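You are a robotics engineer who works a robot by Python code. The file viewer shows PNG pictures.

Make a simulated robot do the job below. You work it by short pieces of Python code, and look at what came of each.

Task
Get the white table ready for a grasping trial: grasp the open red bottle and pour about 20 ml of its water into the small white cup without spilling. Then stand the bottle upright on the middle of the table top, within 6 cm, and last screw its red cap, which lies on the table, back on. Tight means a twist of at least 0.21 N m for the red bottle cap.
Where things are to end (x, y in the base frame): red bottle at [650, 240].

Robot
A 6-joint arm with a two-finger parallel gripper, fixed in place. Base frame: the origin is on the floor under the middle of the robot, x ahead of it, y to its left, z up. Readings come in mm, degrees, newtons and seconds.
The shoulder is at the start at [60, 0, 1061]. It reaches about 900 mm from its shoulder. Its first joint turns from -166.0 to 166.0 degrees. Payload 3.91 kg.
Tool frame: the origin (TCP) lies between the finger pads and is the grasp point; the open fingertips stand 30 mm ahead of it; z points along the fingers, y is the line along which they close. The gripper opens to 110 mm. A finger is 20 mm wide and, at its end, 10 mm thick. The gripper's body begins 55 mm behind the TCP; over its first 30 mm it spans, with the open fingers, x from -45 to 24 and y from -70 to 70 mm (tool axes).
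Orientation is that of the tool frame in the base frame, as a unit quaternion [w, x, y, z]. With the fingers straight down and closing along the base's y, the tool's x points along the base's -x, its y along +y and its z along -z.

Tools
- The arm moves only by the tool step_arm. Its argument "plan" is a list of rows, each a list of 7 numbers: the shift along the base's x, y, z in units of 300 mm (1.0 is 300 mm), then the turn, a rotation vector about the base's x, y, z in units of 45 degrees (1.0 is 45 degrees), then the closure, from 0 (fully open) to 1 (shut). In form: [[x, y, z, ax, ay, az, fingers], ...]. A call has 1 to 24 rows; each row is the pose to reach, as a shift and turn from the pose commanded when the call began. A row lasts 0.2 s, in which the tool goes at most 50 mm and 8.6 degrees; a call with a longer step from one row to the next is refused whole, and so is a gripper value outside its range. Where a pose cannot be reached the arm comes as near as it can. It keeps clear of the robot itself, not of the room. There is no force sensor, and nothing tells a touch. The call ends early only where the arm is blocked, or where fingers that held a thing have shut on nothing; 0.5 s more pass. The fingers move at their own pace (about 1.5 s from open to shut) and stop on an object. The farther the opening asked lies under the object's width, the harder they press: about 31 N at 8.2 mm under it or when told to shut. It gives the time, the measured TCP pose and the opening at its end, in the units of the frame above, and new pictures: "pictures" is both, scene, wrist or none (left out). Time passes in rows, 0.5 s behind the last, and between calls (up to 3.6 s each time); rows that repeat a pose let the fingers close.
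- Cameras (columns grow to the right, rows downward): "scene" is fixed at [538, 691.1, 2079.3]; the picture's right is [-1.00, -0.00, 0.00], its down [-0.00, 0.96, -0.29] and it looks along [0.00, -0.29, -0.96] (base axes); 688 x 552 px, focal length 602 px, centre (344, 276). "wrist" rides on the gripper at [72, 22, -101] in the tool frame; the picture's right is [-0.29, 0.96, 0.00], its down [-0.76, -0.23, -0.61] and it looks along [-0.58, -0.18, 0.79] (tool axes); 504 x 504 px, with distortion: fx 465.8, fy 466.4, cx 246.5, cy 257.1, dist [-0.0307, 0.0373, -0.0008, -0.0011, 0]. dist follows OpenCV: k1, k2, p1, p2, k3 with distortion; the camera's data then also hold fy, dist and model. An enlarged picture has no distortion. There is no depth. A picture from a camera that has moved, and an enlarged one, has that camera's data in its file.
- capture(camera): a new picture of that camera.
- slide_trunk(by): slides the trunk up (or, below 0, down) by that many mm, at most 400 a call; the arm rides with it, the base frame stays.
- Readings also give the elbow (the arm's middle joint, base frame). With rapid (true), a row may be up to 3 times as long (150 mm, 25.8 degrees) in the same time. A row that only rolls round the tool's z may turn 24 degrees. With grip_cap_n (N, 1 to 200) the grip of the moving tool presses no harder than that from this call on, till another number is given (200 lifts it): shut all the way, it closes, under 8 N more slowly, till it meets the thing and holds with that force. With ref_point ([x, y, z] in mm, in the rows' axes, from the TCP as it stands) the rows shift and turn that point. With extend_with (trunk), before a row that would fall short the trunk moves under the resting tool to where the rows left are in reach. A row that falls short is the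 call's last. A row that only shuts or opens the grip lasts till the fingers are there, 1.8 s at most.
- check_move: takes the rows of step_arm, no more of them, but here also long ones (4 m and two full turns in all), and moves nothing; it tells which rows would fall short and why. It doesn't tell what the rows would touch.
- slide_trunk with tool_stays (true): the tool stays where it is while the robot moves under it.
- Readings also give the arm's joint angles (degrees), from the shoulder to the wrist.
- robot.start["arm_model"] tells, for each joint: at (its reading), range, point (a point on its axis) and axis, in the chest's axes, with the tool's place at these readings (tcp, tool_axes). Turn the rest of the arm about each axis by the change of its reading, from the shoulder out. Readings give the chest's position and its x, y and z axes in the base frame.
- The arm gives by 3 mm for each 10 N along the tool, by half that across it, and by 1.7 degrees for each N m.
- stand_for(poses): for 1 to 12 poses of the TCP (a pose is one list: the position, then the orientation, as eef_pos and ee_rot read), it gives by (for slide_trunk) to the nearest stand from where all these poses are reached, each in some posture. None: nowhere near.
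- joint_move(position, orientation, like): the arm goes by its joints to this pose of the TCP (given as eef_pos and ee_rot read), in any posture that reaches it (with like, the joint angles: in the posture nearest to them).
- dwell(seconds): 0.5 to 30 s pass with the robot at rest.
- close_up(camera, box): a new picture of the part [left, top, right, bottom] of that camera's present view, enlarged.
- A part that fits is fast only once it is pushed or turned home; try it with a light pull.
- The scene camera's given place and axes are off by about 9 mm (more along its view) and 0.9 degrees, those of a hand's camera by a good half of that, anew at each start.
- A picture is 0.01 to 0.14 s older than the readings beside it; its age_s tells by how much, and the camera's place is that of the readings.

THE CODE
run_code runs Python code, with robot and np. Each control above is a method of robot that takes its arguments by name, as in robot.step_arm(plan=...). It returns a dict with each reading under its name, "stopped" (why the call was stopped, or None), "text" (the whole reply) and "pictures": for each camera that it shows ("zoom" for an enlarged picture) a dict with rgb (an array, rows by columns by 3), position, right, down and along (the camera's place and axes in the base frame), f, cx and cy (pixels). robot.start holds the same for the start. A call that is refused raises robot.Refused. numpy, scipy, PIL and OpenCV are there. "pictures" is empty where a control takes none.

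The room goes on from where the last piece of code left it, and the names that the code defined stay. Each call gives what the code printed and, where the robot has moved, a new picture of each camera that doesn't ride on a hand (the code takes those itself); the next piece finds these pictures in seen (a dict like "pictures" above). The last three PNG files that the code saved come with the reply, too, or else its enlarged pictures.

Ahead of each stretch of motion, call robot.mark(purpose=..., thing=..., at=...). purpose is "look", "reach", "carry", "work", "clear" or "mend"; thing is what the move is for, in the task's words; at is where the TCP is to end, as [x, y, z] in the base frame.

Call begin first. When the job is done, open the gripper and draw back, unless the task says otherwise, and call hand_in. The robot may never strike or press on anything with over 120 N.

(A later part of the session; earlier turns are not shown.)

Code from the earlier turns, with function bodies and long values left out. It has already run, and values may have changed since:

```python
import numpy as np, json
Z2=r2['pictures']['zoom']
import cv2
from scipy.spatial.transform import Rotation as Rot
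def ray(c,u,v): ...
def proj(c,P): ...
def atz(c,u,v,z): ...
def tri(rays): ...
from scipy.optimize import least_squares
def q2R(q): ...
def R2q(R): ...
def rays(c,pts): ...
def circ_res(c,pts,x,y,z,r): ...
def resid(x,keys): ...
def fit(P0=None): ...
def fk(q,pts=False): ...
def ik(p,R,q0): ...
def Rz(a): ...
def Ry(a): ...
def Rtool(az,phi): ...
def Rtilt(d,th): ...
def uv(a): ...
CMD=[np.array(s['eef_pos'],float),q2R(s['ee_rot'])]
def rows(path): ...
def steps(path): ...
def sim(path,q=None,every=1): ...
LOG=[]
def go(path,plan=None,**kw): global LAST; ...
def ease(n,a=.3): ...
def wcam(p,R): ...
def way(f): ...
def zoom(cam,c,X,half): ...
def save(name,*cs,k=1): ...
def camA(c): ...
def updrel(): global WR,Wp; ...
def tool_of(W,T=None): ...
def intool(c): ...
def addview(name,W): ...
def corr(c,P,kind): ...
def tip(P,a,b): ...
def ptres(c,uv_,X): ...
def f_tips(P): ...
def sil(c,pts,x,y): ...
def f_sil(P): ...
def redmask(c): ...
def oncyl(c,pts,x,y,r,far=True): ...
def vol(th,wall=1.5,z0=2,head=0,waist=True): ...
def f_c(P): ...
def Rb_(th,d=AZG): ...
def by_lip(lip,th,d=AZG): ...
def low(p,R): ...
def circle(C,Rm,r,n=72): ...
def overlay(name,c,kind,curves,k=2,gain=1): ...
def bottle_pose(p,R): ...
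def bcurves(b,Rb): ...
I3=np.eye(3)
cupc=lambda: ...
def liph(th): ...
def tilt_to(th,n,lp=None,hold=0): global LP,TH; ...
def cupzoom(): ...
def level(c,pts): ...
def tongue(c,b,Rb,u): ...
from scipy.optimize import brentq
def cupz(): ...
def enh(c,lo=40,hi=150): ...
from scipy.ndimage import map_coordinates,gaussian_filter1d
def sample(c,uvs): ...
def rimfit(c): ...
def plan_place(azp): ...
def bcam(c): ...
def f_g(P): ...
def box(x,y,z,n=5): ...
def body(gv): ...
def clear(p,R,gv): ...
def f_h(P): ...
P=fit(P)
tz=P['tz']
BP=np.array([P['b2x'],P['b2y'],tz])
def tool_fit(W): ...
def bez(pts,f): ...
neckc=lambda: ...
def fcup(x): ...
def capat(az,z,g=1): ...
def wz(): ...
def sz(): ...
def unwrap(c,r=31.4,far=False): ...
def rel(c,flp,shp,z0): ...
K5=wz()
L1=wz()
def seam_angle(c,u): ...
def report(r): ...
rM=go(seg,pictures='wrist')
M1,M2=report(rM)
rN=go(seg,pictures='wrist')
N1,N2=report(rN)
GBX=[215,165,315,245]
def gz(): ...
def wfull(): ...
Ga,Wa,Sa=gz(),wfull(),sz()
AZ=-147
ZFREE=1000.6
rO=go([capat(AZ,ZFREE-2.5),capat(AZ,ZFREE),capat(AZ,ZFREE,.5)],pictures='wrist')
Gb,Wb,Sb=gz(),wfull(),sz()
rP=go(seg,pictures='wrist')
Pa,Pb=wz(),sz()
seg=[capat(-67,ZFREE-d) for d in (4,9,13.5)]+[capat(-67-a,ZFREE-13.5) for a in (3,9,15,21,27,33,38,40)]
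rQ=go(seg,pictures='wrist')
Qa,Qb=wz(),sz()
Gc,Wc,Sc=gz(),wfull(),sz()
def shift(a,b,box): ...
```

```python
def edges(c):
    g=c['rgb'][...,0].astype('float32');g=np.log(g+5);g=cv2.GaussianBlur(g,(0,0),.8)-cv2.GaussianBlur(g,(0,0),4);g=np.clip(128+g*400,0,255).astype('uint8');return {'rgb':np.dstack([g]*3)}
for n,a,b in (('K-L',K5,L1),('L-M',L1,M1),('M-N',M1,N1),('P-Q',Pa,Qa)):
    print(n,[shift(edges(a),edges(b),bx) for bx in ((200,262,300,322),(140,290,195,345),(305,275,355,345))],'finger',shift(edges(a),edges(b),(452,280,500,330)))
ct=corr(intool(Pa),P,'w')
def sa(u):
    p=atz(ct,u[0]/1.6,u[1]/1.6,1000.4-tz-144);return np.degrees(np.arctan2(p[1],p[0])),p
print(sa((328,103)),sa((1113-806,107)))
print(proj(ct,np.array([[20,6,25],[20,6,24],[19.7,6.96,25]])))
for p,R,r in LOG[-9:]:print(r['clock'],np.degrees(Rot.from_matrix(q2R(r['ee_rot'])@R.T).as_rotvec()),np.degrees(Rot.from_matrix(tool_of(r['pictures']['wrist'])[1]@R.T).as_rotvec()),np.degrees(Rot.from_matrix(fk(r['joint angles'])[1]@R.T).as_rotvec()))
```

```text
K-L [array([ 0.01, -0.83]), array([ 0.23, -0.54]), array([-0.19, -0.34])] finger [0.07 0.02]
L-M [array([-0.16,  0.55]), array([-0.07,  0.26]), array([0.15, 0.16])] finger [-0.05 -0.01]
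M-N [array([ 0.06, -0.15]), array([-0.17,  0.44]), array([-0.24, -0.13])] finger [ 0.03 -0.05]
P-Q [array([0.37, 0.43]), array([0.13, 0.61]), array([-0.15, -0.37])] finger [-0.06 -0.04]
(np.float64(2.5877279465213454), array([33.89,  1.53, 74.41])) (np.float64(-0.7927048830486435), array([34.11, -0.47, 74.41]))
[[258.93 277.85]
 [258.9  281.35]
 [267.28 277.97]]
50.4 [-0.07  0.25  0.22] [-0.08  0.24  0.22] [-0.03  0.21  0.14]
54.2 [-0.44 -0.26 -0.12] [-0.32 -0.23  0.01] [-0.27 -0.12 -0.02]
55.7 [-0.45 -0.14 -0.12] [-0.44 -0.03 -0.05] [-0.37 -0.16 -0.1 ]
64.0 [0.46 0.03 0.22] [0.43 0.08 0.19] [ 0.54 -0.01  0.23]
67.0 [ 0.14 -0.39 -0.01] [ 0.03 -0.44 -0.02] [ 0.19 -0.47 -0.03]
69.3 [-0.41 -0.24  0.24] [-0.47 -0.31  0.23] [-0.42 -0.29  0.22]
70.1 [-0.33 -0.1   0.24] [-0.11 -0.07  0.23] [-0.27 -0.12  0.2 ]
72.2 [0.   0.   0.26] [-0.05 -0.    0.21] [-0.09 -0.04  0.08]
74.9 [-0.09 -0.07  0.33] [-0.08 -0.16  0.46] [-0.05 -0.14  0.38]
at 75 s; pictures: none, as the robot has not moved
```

```python
def linefit(c,segs,sign):
    pts=[]
    for a,b in segs:
        a=np.array(a,float);b=np.array(b,float);t=(b-a)/np.linalg.norm(b-a);n=np.array([-t[1],t[0]])
        for s_ in np.arange(0,np.linalg.norm(b-a),2):
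            d=np.arange(-5,5.01,.1);X=a+t*s_+d[:,None]*n
            v=np.mean([sample(c,X+t*k)[:,0] for k in(-1,0,1)],0);g_=sign*gaussian_filter1d(v,8,order=1);pts.append(X[np.argmax(g_)])
    pts=np.array(pts);m=pts.mean(0);t=np.linalg.svd(pts-m)[2][0];n=np.array([-t[1],t[0]])
    x=least_squares(lambda x:(pts-m)@n-x[0]-x[1]*((pts-m)@t),[0,0],loss='cauchy',f_scale=.3)
    return [m+t*k+n*(x.x[0]+x.x[1]*k) for k in(-100,100)],np.median(abs(x.fun))
def yawerr(c,segs,sign,r,az):
    L,e=linefit(c,segs,sign);o,d=rays(corr(c,P,'s'),L);n=np.cross(d[0],d[1]);n/=np.linalg.norm(n)
    Rc=Rtool(az,90);rv=np.mean([Rot.from_matrix(M@Rc.T).as_rotvec() for M in(q2R(r['ee_rot']),tool_of(r['pictures']['wrist'])[1],fk(r['joint angles'])[1])],0)
    f=lambda y,k:n@(Rot.from_rotvec([k*rv[0],k*rv[1],np.radians(y)]).as_matrix()@Rc[:,1])
    return round(brentq(f,-5,5,args=(1,)),3),round(brentq(f,-5,5,args=(0,)),3),round(float(e),2)
h=lambda *a:[[(x/2,y/2) for x,y in s_] for s_ in a]
k=lambda off,*a:[[((x-off)/1.2,y/1.2) for x,y in s_] for s_ in a]
print('M',yawerr(M2,h([(150,386),(270,353)],[(815,197),(950,159)]),1,rM,-73),yawerr(M2,h([(160,312),(380,250)],[(720,153),(920,97)]),-1,rM,-73))
print('P',yawerr(Pb,k(0,[(105,253),(172,228)],[(487,103),(570,71)]),1,rP,-67),yawerr(Pb,k(0,[(112,206),(245,155)],[(440,78),(555,33)]),-1,rP,-67))
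print('Q',yawerr(Qb,k(825.6,[(860,100),(978,131)],[(1312,221),(1338,228)]),1,rQ,-107),yawerr(Qb,k(825.6,[(865,62),(955,86)],[(1200,152),(1305,181)]),-1,rQ,-107))
print('Q',yawerr(Gc,h([(505,637),(575,655)],[(1215,830),(1260,842)]),1,rQ,-107),yawerr(Gc,h([(510,580),(600,604)],[(1000,712),(1220,772)]),-1,rQ,-107))
print('N',yawerr(N2,h([(310,150),(400,290)]),1,rN,-147),'O',yawerr(Sb,h([(305,147),(396,288)]),1,rO,-147))
```

```text
M (0.013, -0.183, 0.05) (0.015, -0.185, 0.05)
P (0.202, 0.203, 0.03) (0.203, 0.205, 0.04)
Q (0.378, 0.326, 0.13) (0.442, 0.389, 0.08)
Q (0.377, 0.325, 0.03) (0.378, 0.325, 0.06)
N (0.289, 0.222, 0.05) O (0.184, 0.152, 0.04)
at 75 s; pictures: none, as the robot has not moved
```

```python
ZQ=CMD[0][2]
seg=[capat(-107-a,ZQ-d) for a,d in ((3,.7),(7,2),(11,3.3),(15,4.6),(19,5.8),(23,6.7),(26,6.7),(27.5,6.7),(28,6.7))]
rR=go(seg,pictures='wrist');Ra,Rb2,Gd=wz(),sz(),gz()
save('k1.png',Qa,Ra,k=1.6);save('k2.png',Qb,Rb2,k=1.2)
print([shift(edges(Qa),edges(Ra),bx) for bx in ((200,262,300,322),(140,290,195,345),(305,275,355,345))])
for p,R,r in LOG[-1:]:print(r['clock'],np.degrees(Rot.from_matrix(tool_of(r['pictures']['wrist'])[1]@R.T).as_rotvec()),np.degrees(Rot.from_matrix(fk(r['joint angles'])[1]@R.T).as_rotvec()))
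```

```text
t 76.8 stopped None pos [649.7, 236.8, 1000.2] err [-0.8  -0.55 19.8 ] rot err [ 0.11 -0.57  0.65] open 40.5 q [-21.8, 60.9, 0.0, 34.2, 0.0, 84.5, 156.1]
[array([-0.64, -0.73]), array([-0.22, -0.6 ]), array([-0.48, -0.45])]
76.8 [ 0.13 -0.58  0.71] [ 0.15 -0.38  0.67]
at 77 s; pictures: scene, k1.png, k2.png
```

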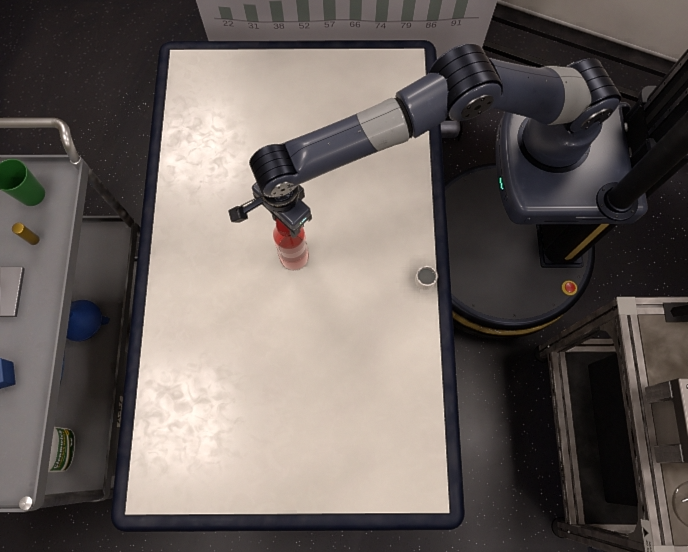

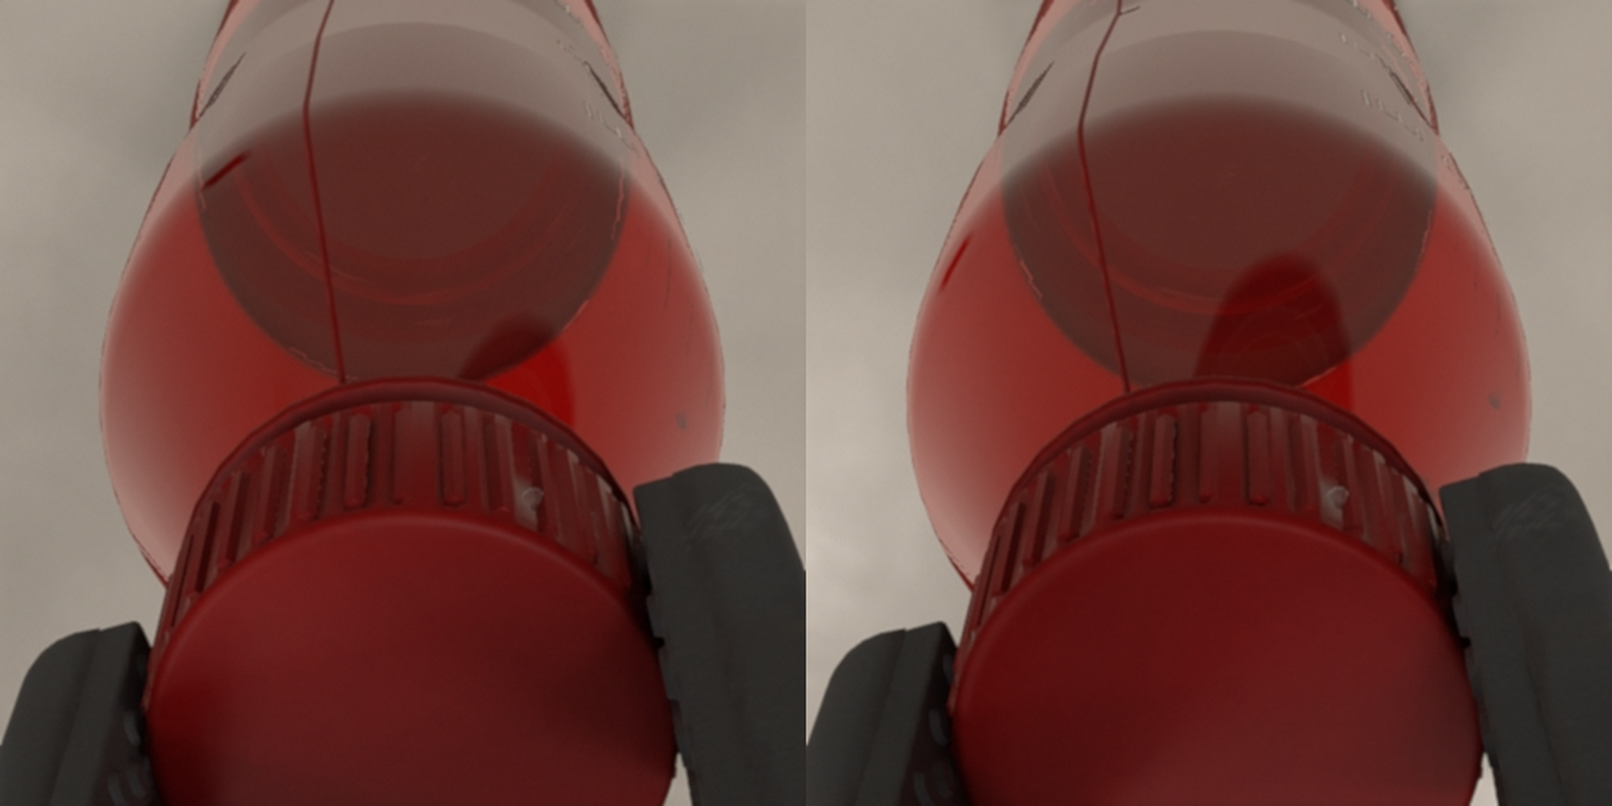

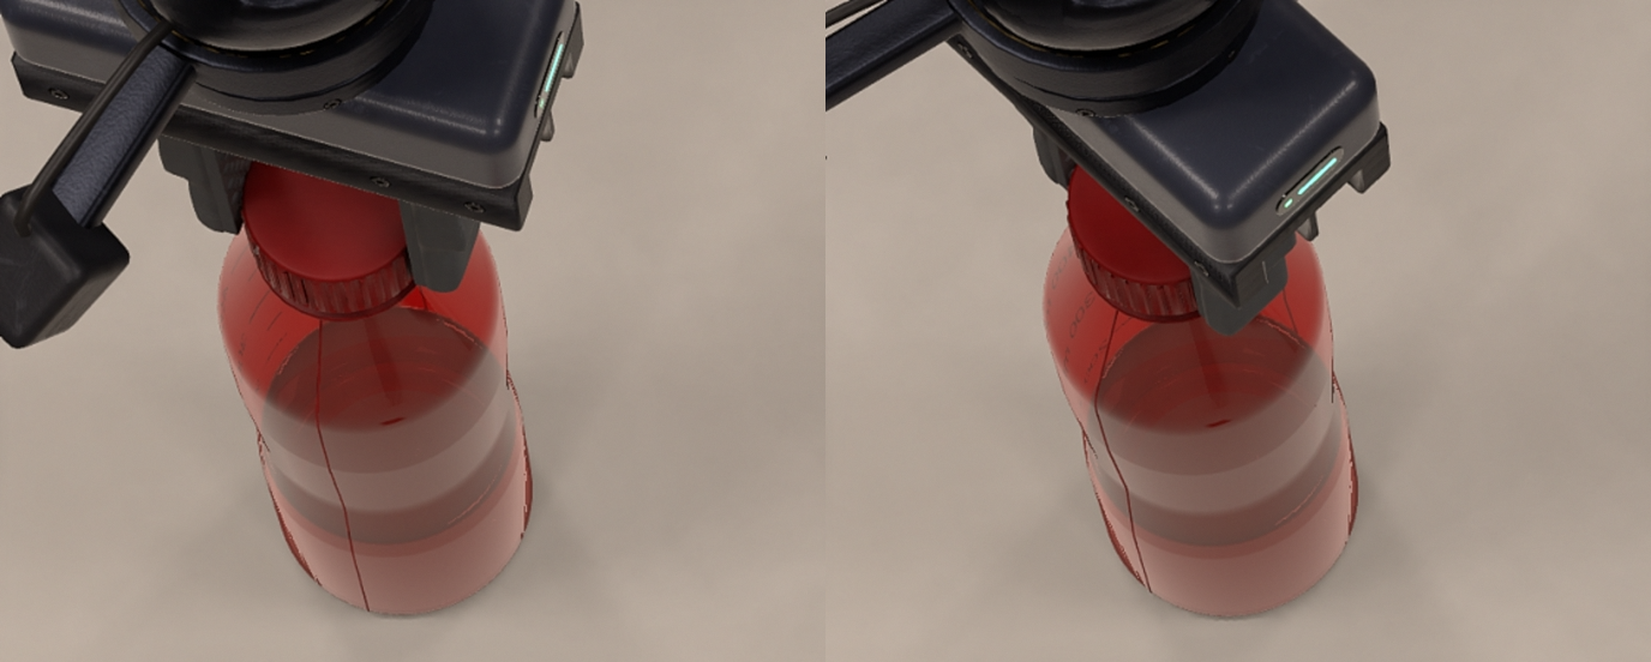

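```python
print(sa((1081-806,125)))
ZR=CMD[0][2]
robot.mark(purpose='clear',thing='red bottle cap',at=[float(v) for v in capat(-135,ZFREE)[0]])
rS=go([capat(-135,ZR+6),capat(-135,ZR+14),capat(-135,ZFREE-.8),capat(-135,ZFREE-.8,.4)],pictures='wrist')
Ge,Se,We=gz(),sz(),wz()
for p,R,r in LOG[-2:]:print(r['clock'],np.degrees(Rot.from_matrix(tool_of(r['pictures']['wrist'])[1]@R.T).as_rotvec()),np.degrees(Rot.from_matrix(fk(r['joint angles'])[1]@R.T).as_rotvec()))
print(yawerr(Rb2,k(825.6,[(965,68),(1030,122)]),1,rR,-135),yawerr(Se,k(825.6,[(965,68),(1030,122)]),1,rS,-135))
save('k1.png',We,k=2);save('k2.png',Gd,Ge,k=1.2)
```

```text
(np.float64(-6.632712919183171), array([33.45, -3.89, 74.41]))
t 78.1 stopped None pos [650.7, 236.7, 1000.7] err [ 0.2  -0.65  0.9 ] rot err [-0.02 -0.26 -0.23] open 65.5 q [-21.8, 60.4, 0.0, 34.6, -0.1, 84.6, 157.0]
76.8 [ 0.13 -0.58  0.71] [ 0.15 -0.38  0.67]
78.1 [ 0.01 -0.31 -0.32] [ 0.06 -0.42 -0.22]
(1.637, 1.573, 0.18) (3.345, 3.29, 0.18)
at 78 s; pictures: scene, k1.png, k2.png
```

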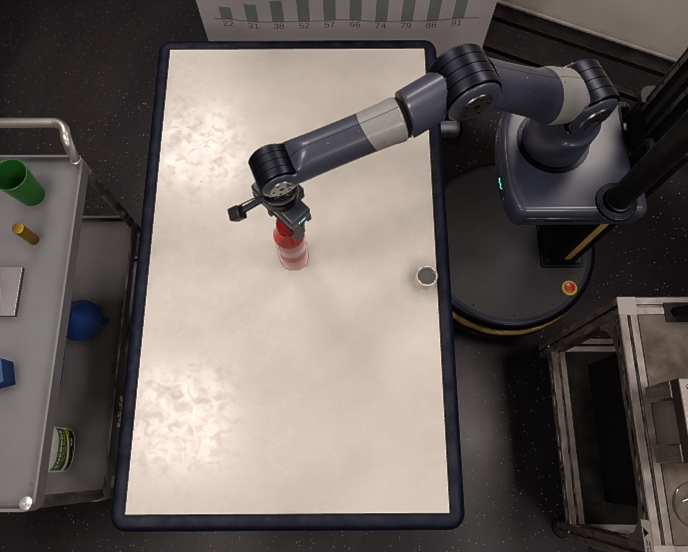

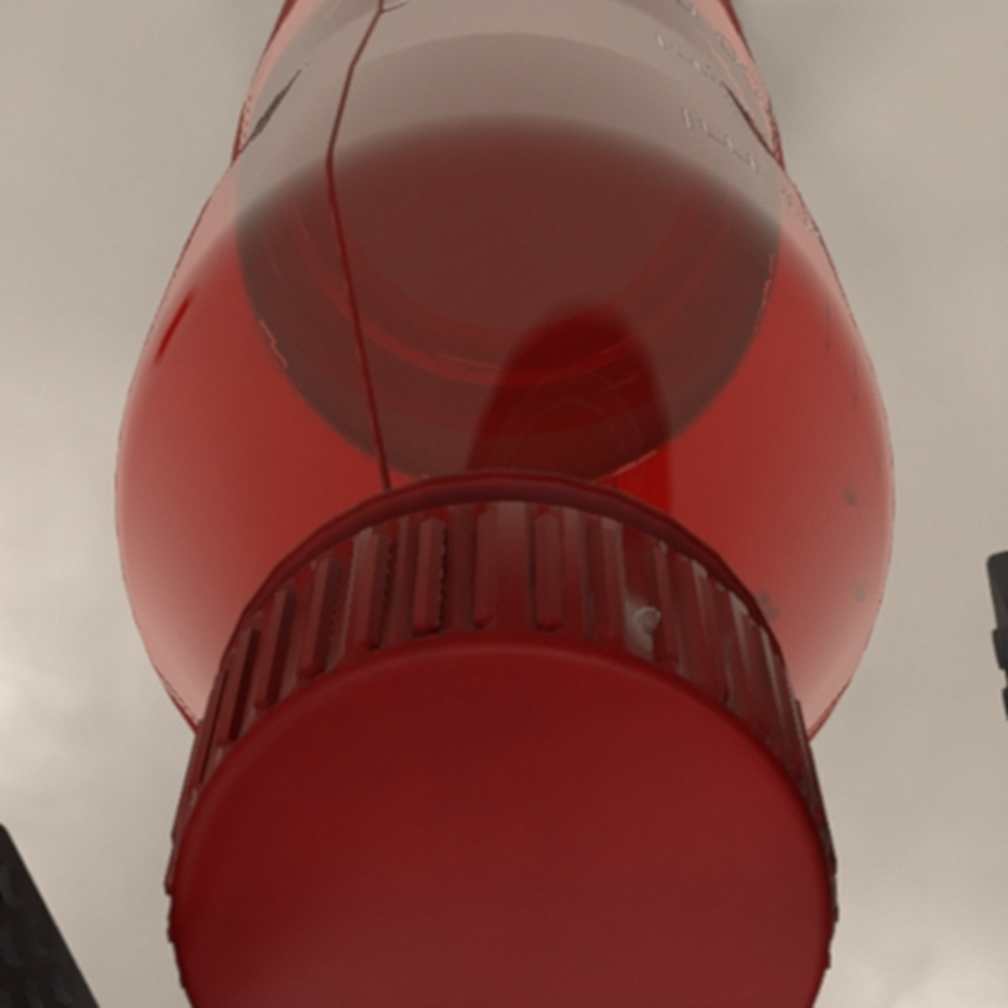

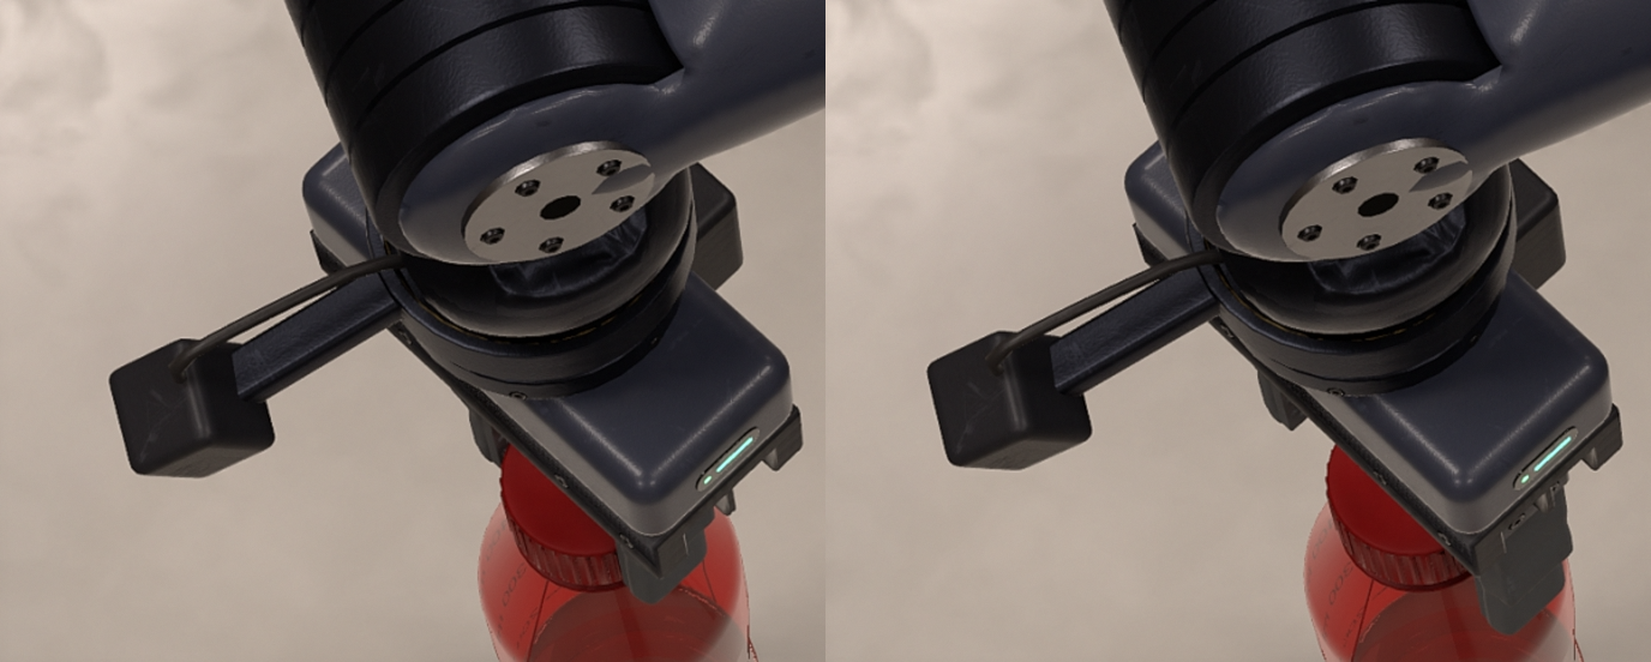

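```python
p0=CMD[0].copy();pe=np.array([520,150,1120.])
seg=[(bez([p0,p0+[0,0,70],p0+[-20,-12,115],pe],f),CMD[1],.4*(1-min(1,f*1.5))) for f in ease(9)]
print(steps(seg).max(0),[round(float(clear(*a))) for a in seg]);ck=robot.check_move(plan=rows(seg))['text'];print(ck);assert 'every row' in ck
robot.mark(purpose='clear',thing='red bottle cap',at=[float(v) for v in pe])
rT=go(seg)
T1=sz();T2=robot.close_up(camera='scene',box=[260,170,470,338])['pictures']['zoom'];T3=cupz()
overlay('k1.png',T1,'s',bcurves(BP,I3)[:1],k=1.5);save('k2.png',T2,k=2);save('k3.png',T3)
print(rimfit(T3),rimfit(Z2))
```

```text
[38.87  0.  ] [12, 20, 42, 62, 82, 101, 125, 151, 162]
every row is in reach
t 80.7 stopped None pos [519.8, 150.0, 1120.0] err [-0.2  0.   0. ] rot err [-0.17 -0.19 -0.23] open 109.8 q [-18.1, 29.1, 0.0, 67.4, -0.2, 83.3, 153.3]
[349.13 295.38  20.48] [349.07 295.38  20.46]
at 81 s; pictures: scene, k1.png, k2.png, k3.png
```

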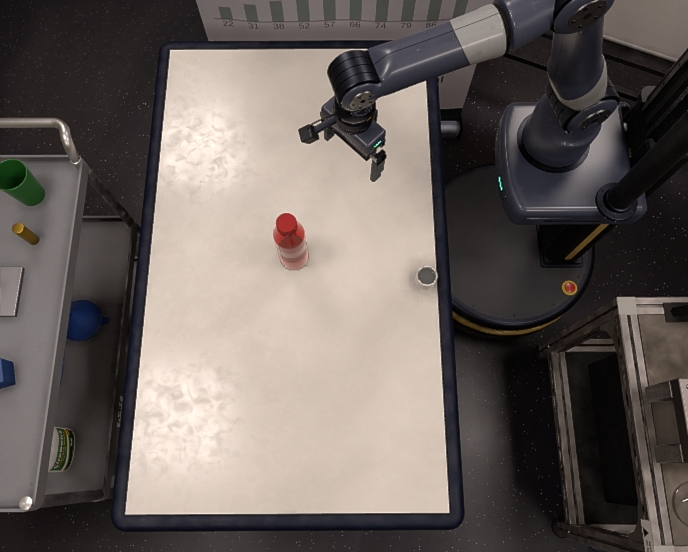

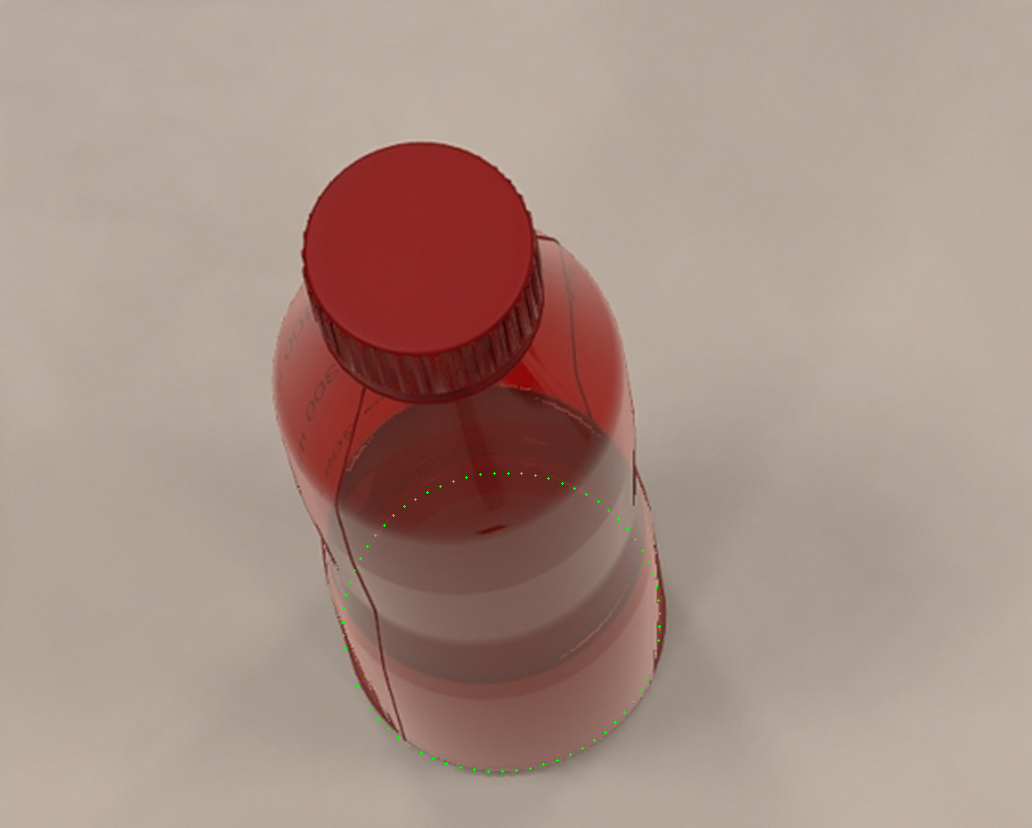

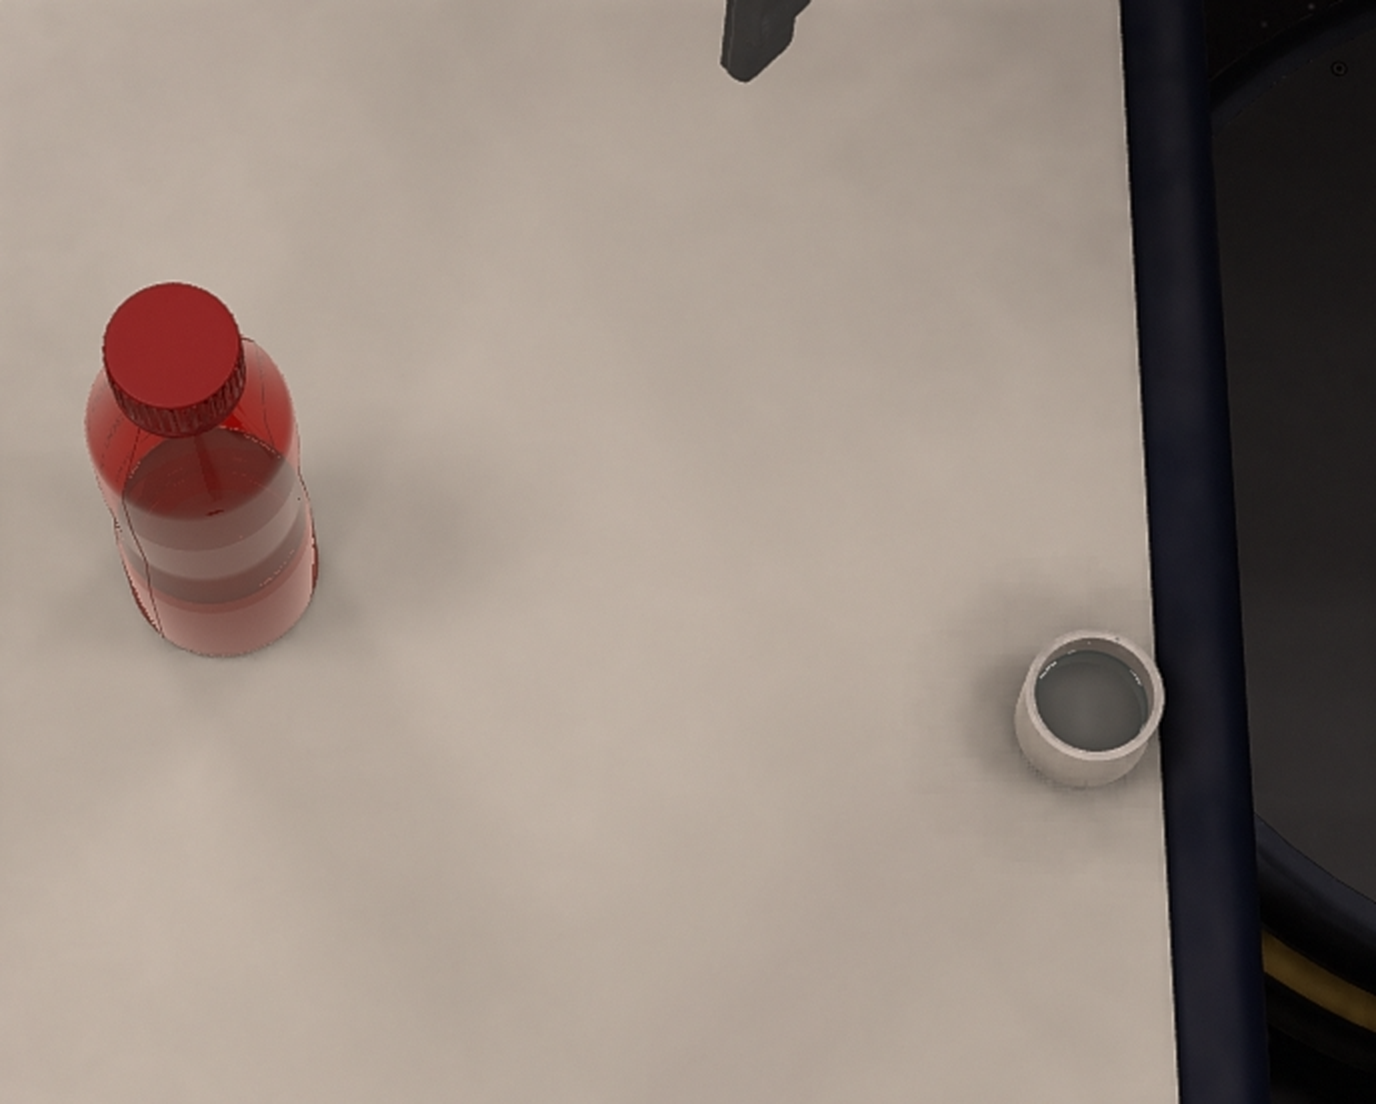

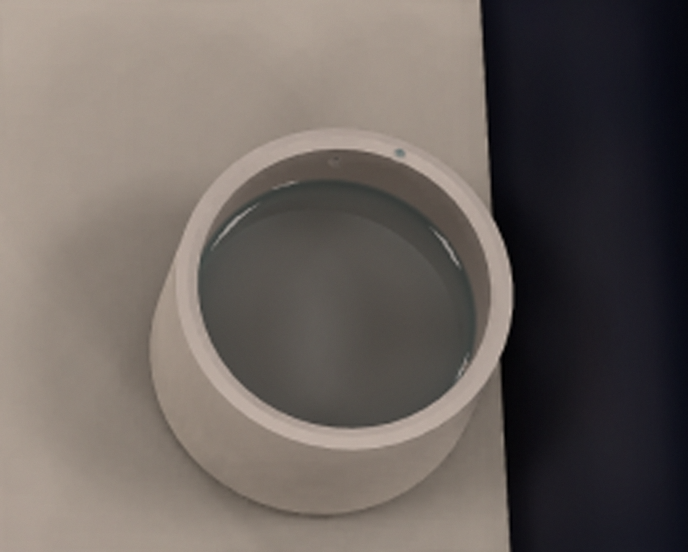

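Request:
hand_in()

```text
Handed in.
```

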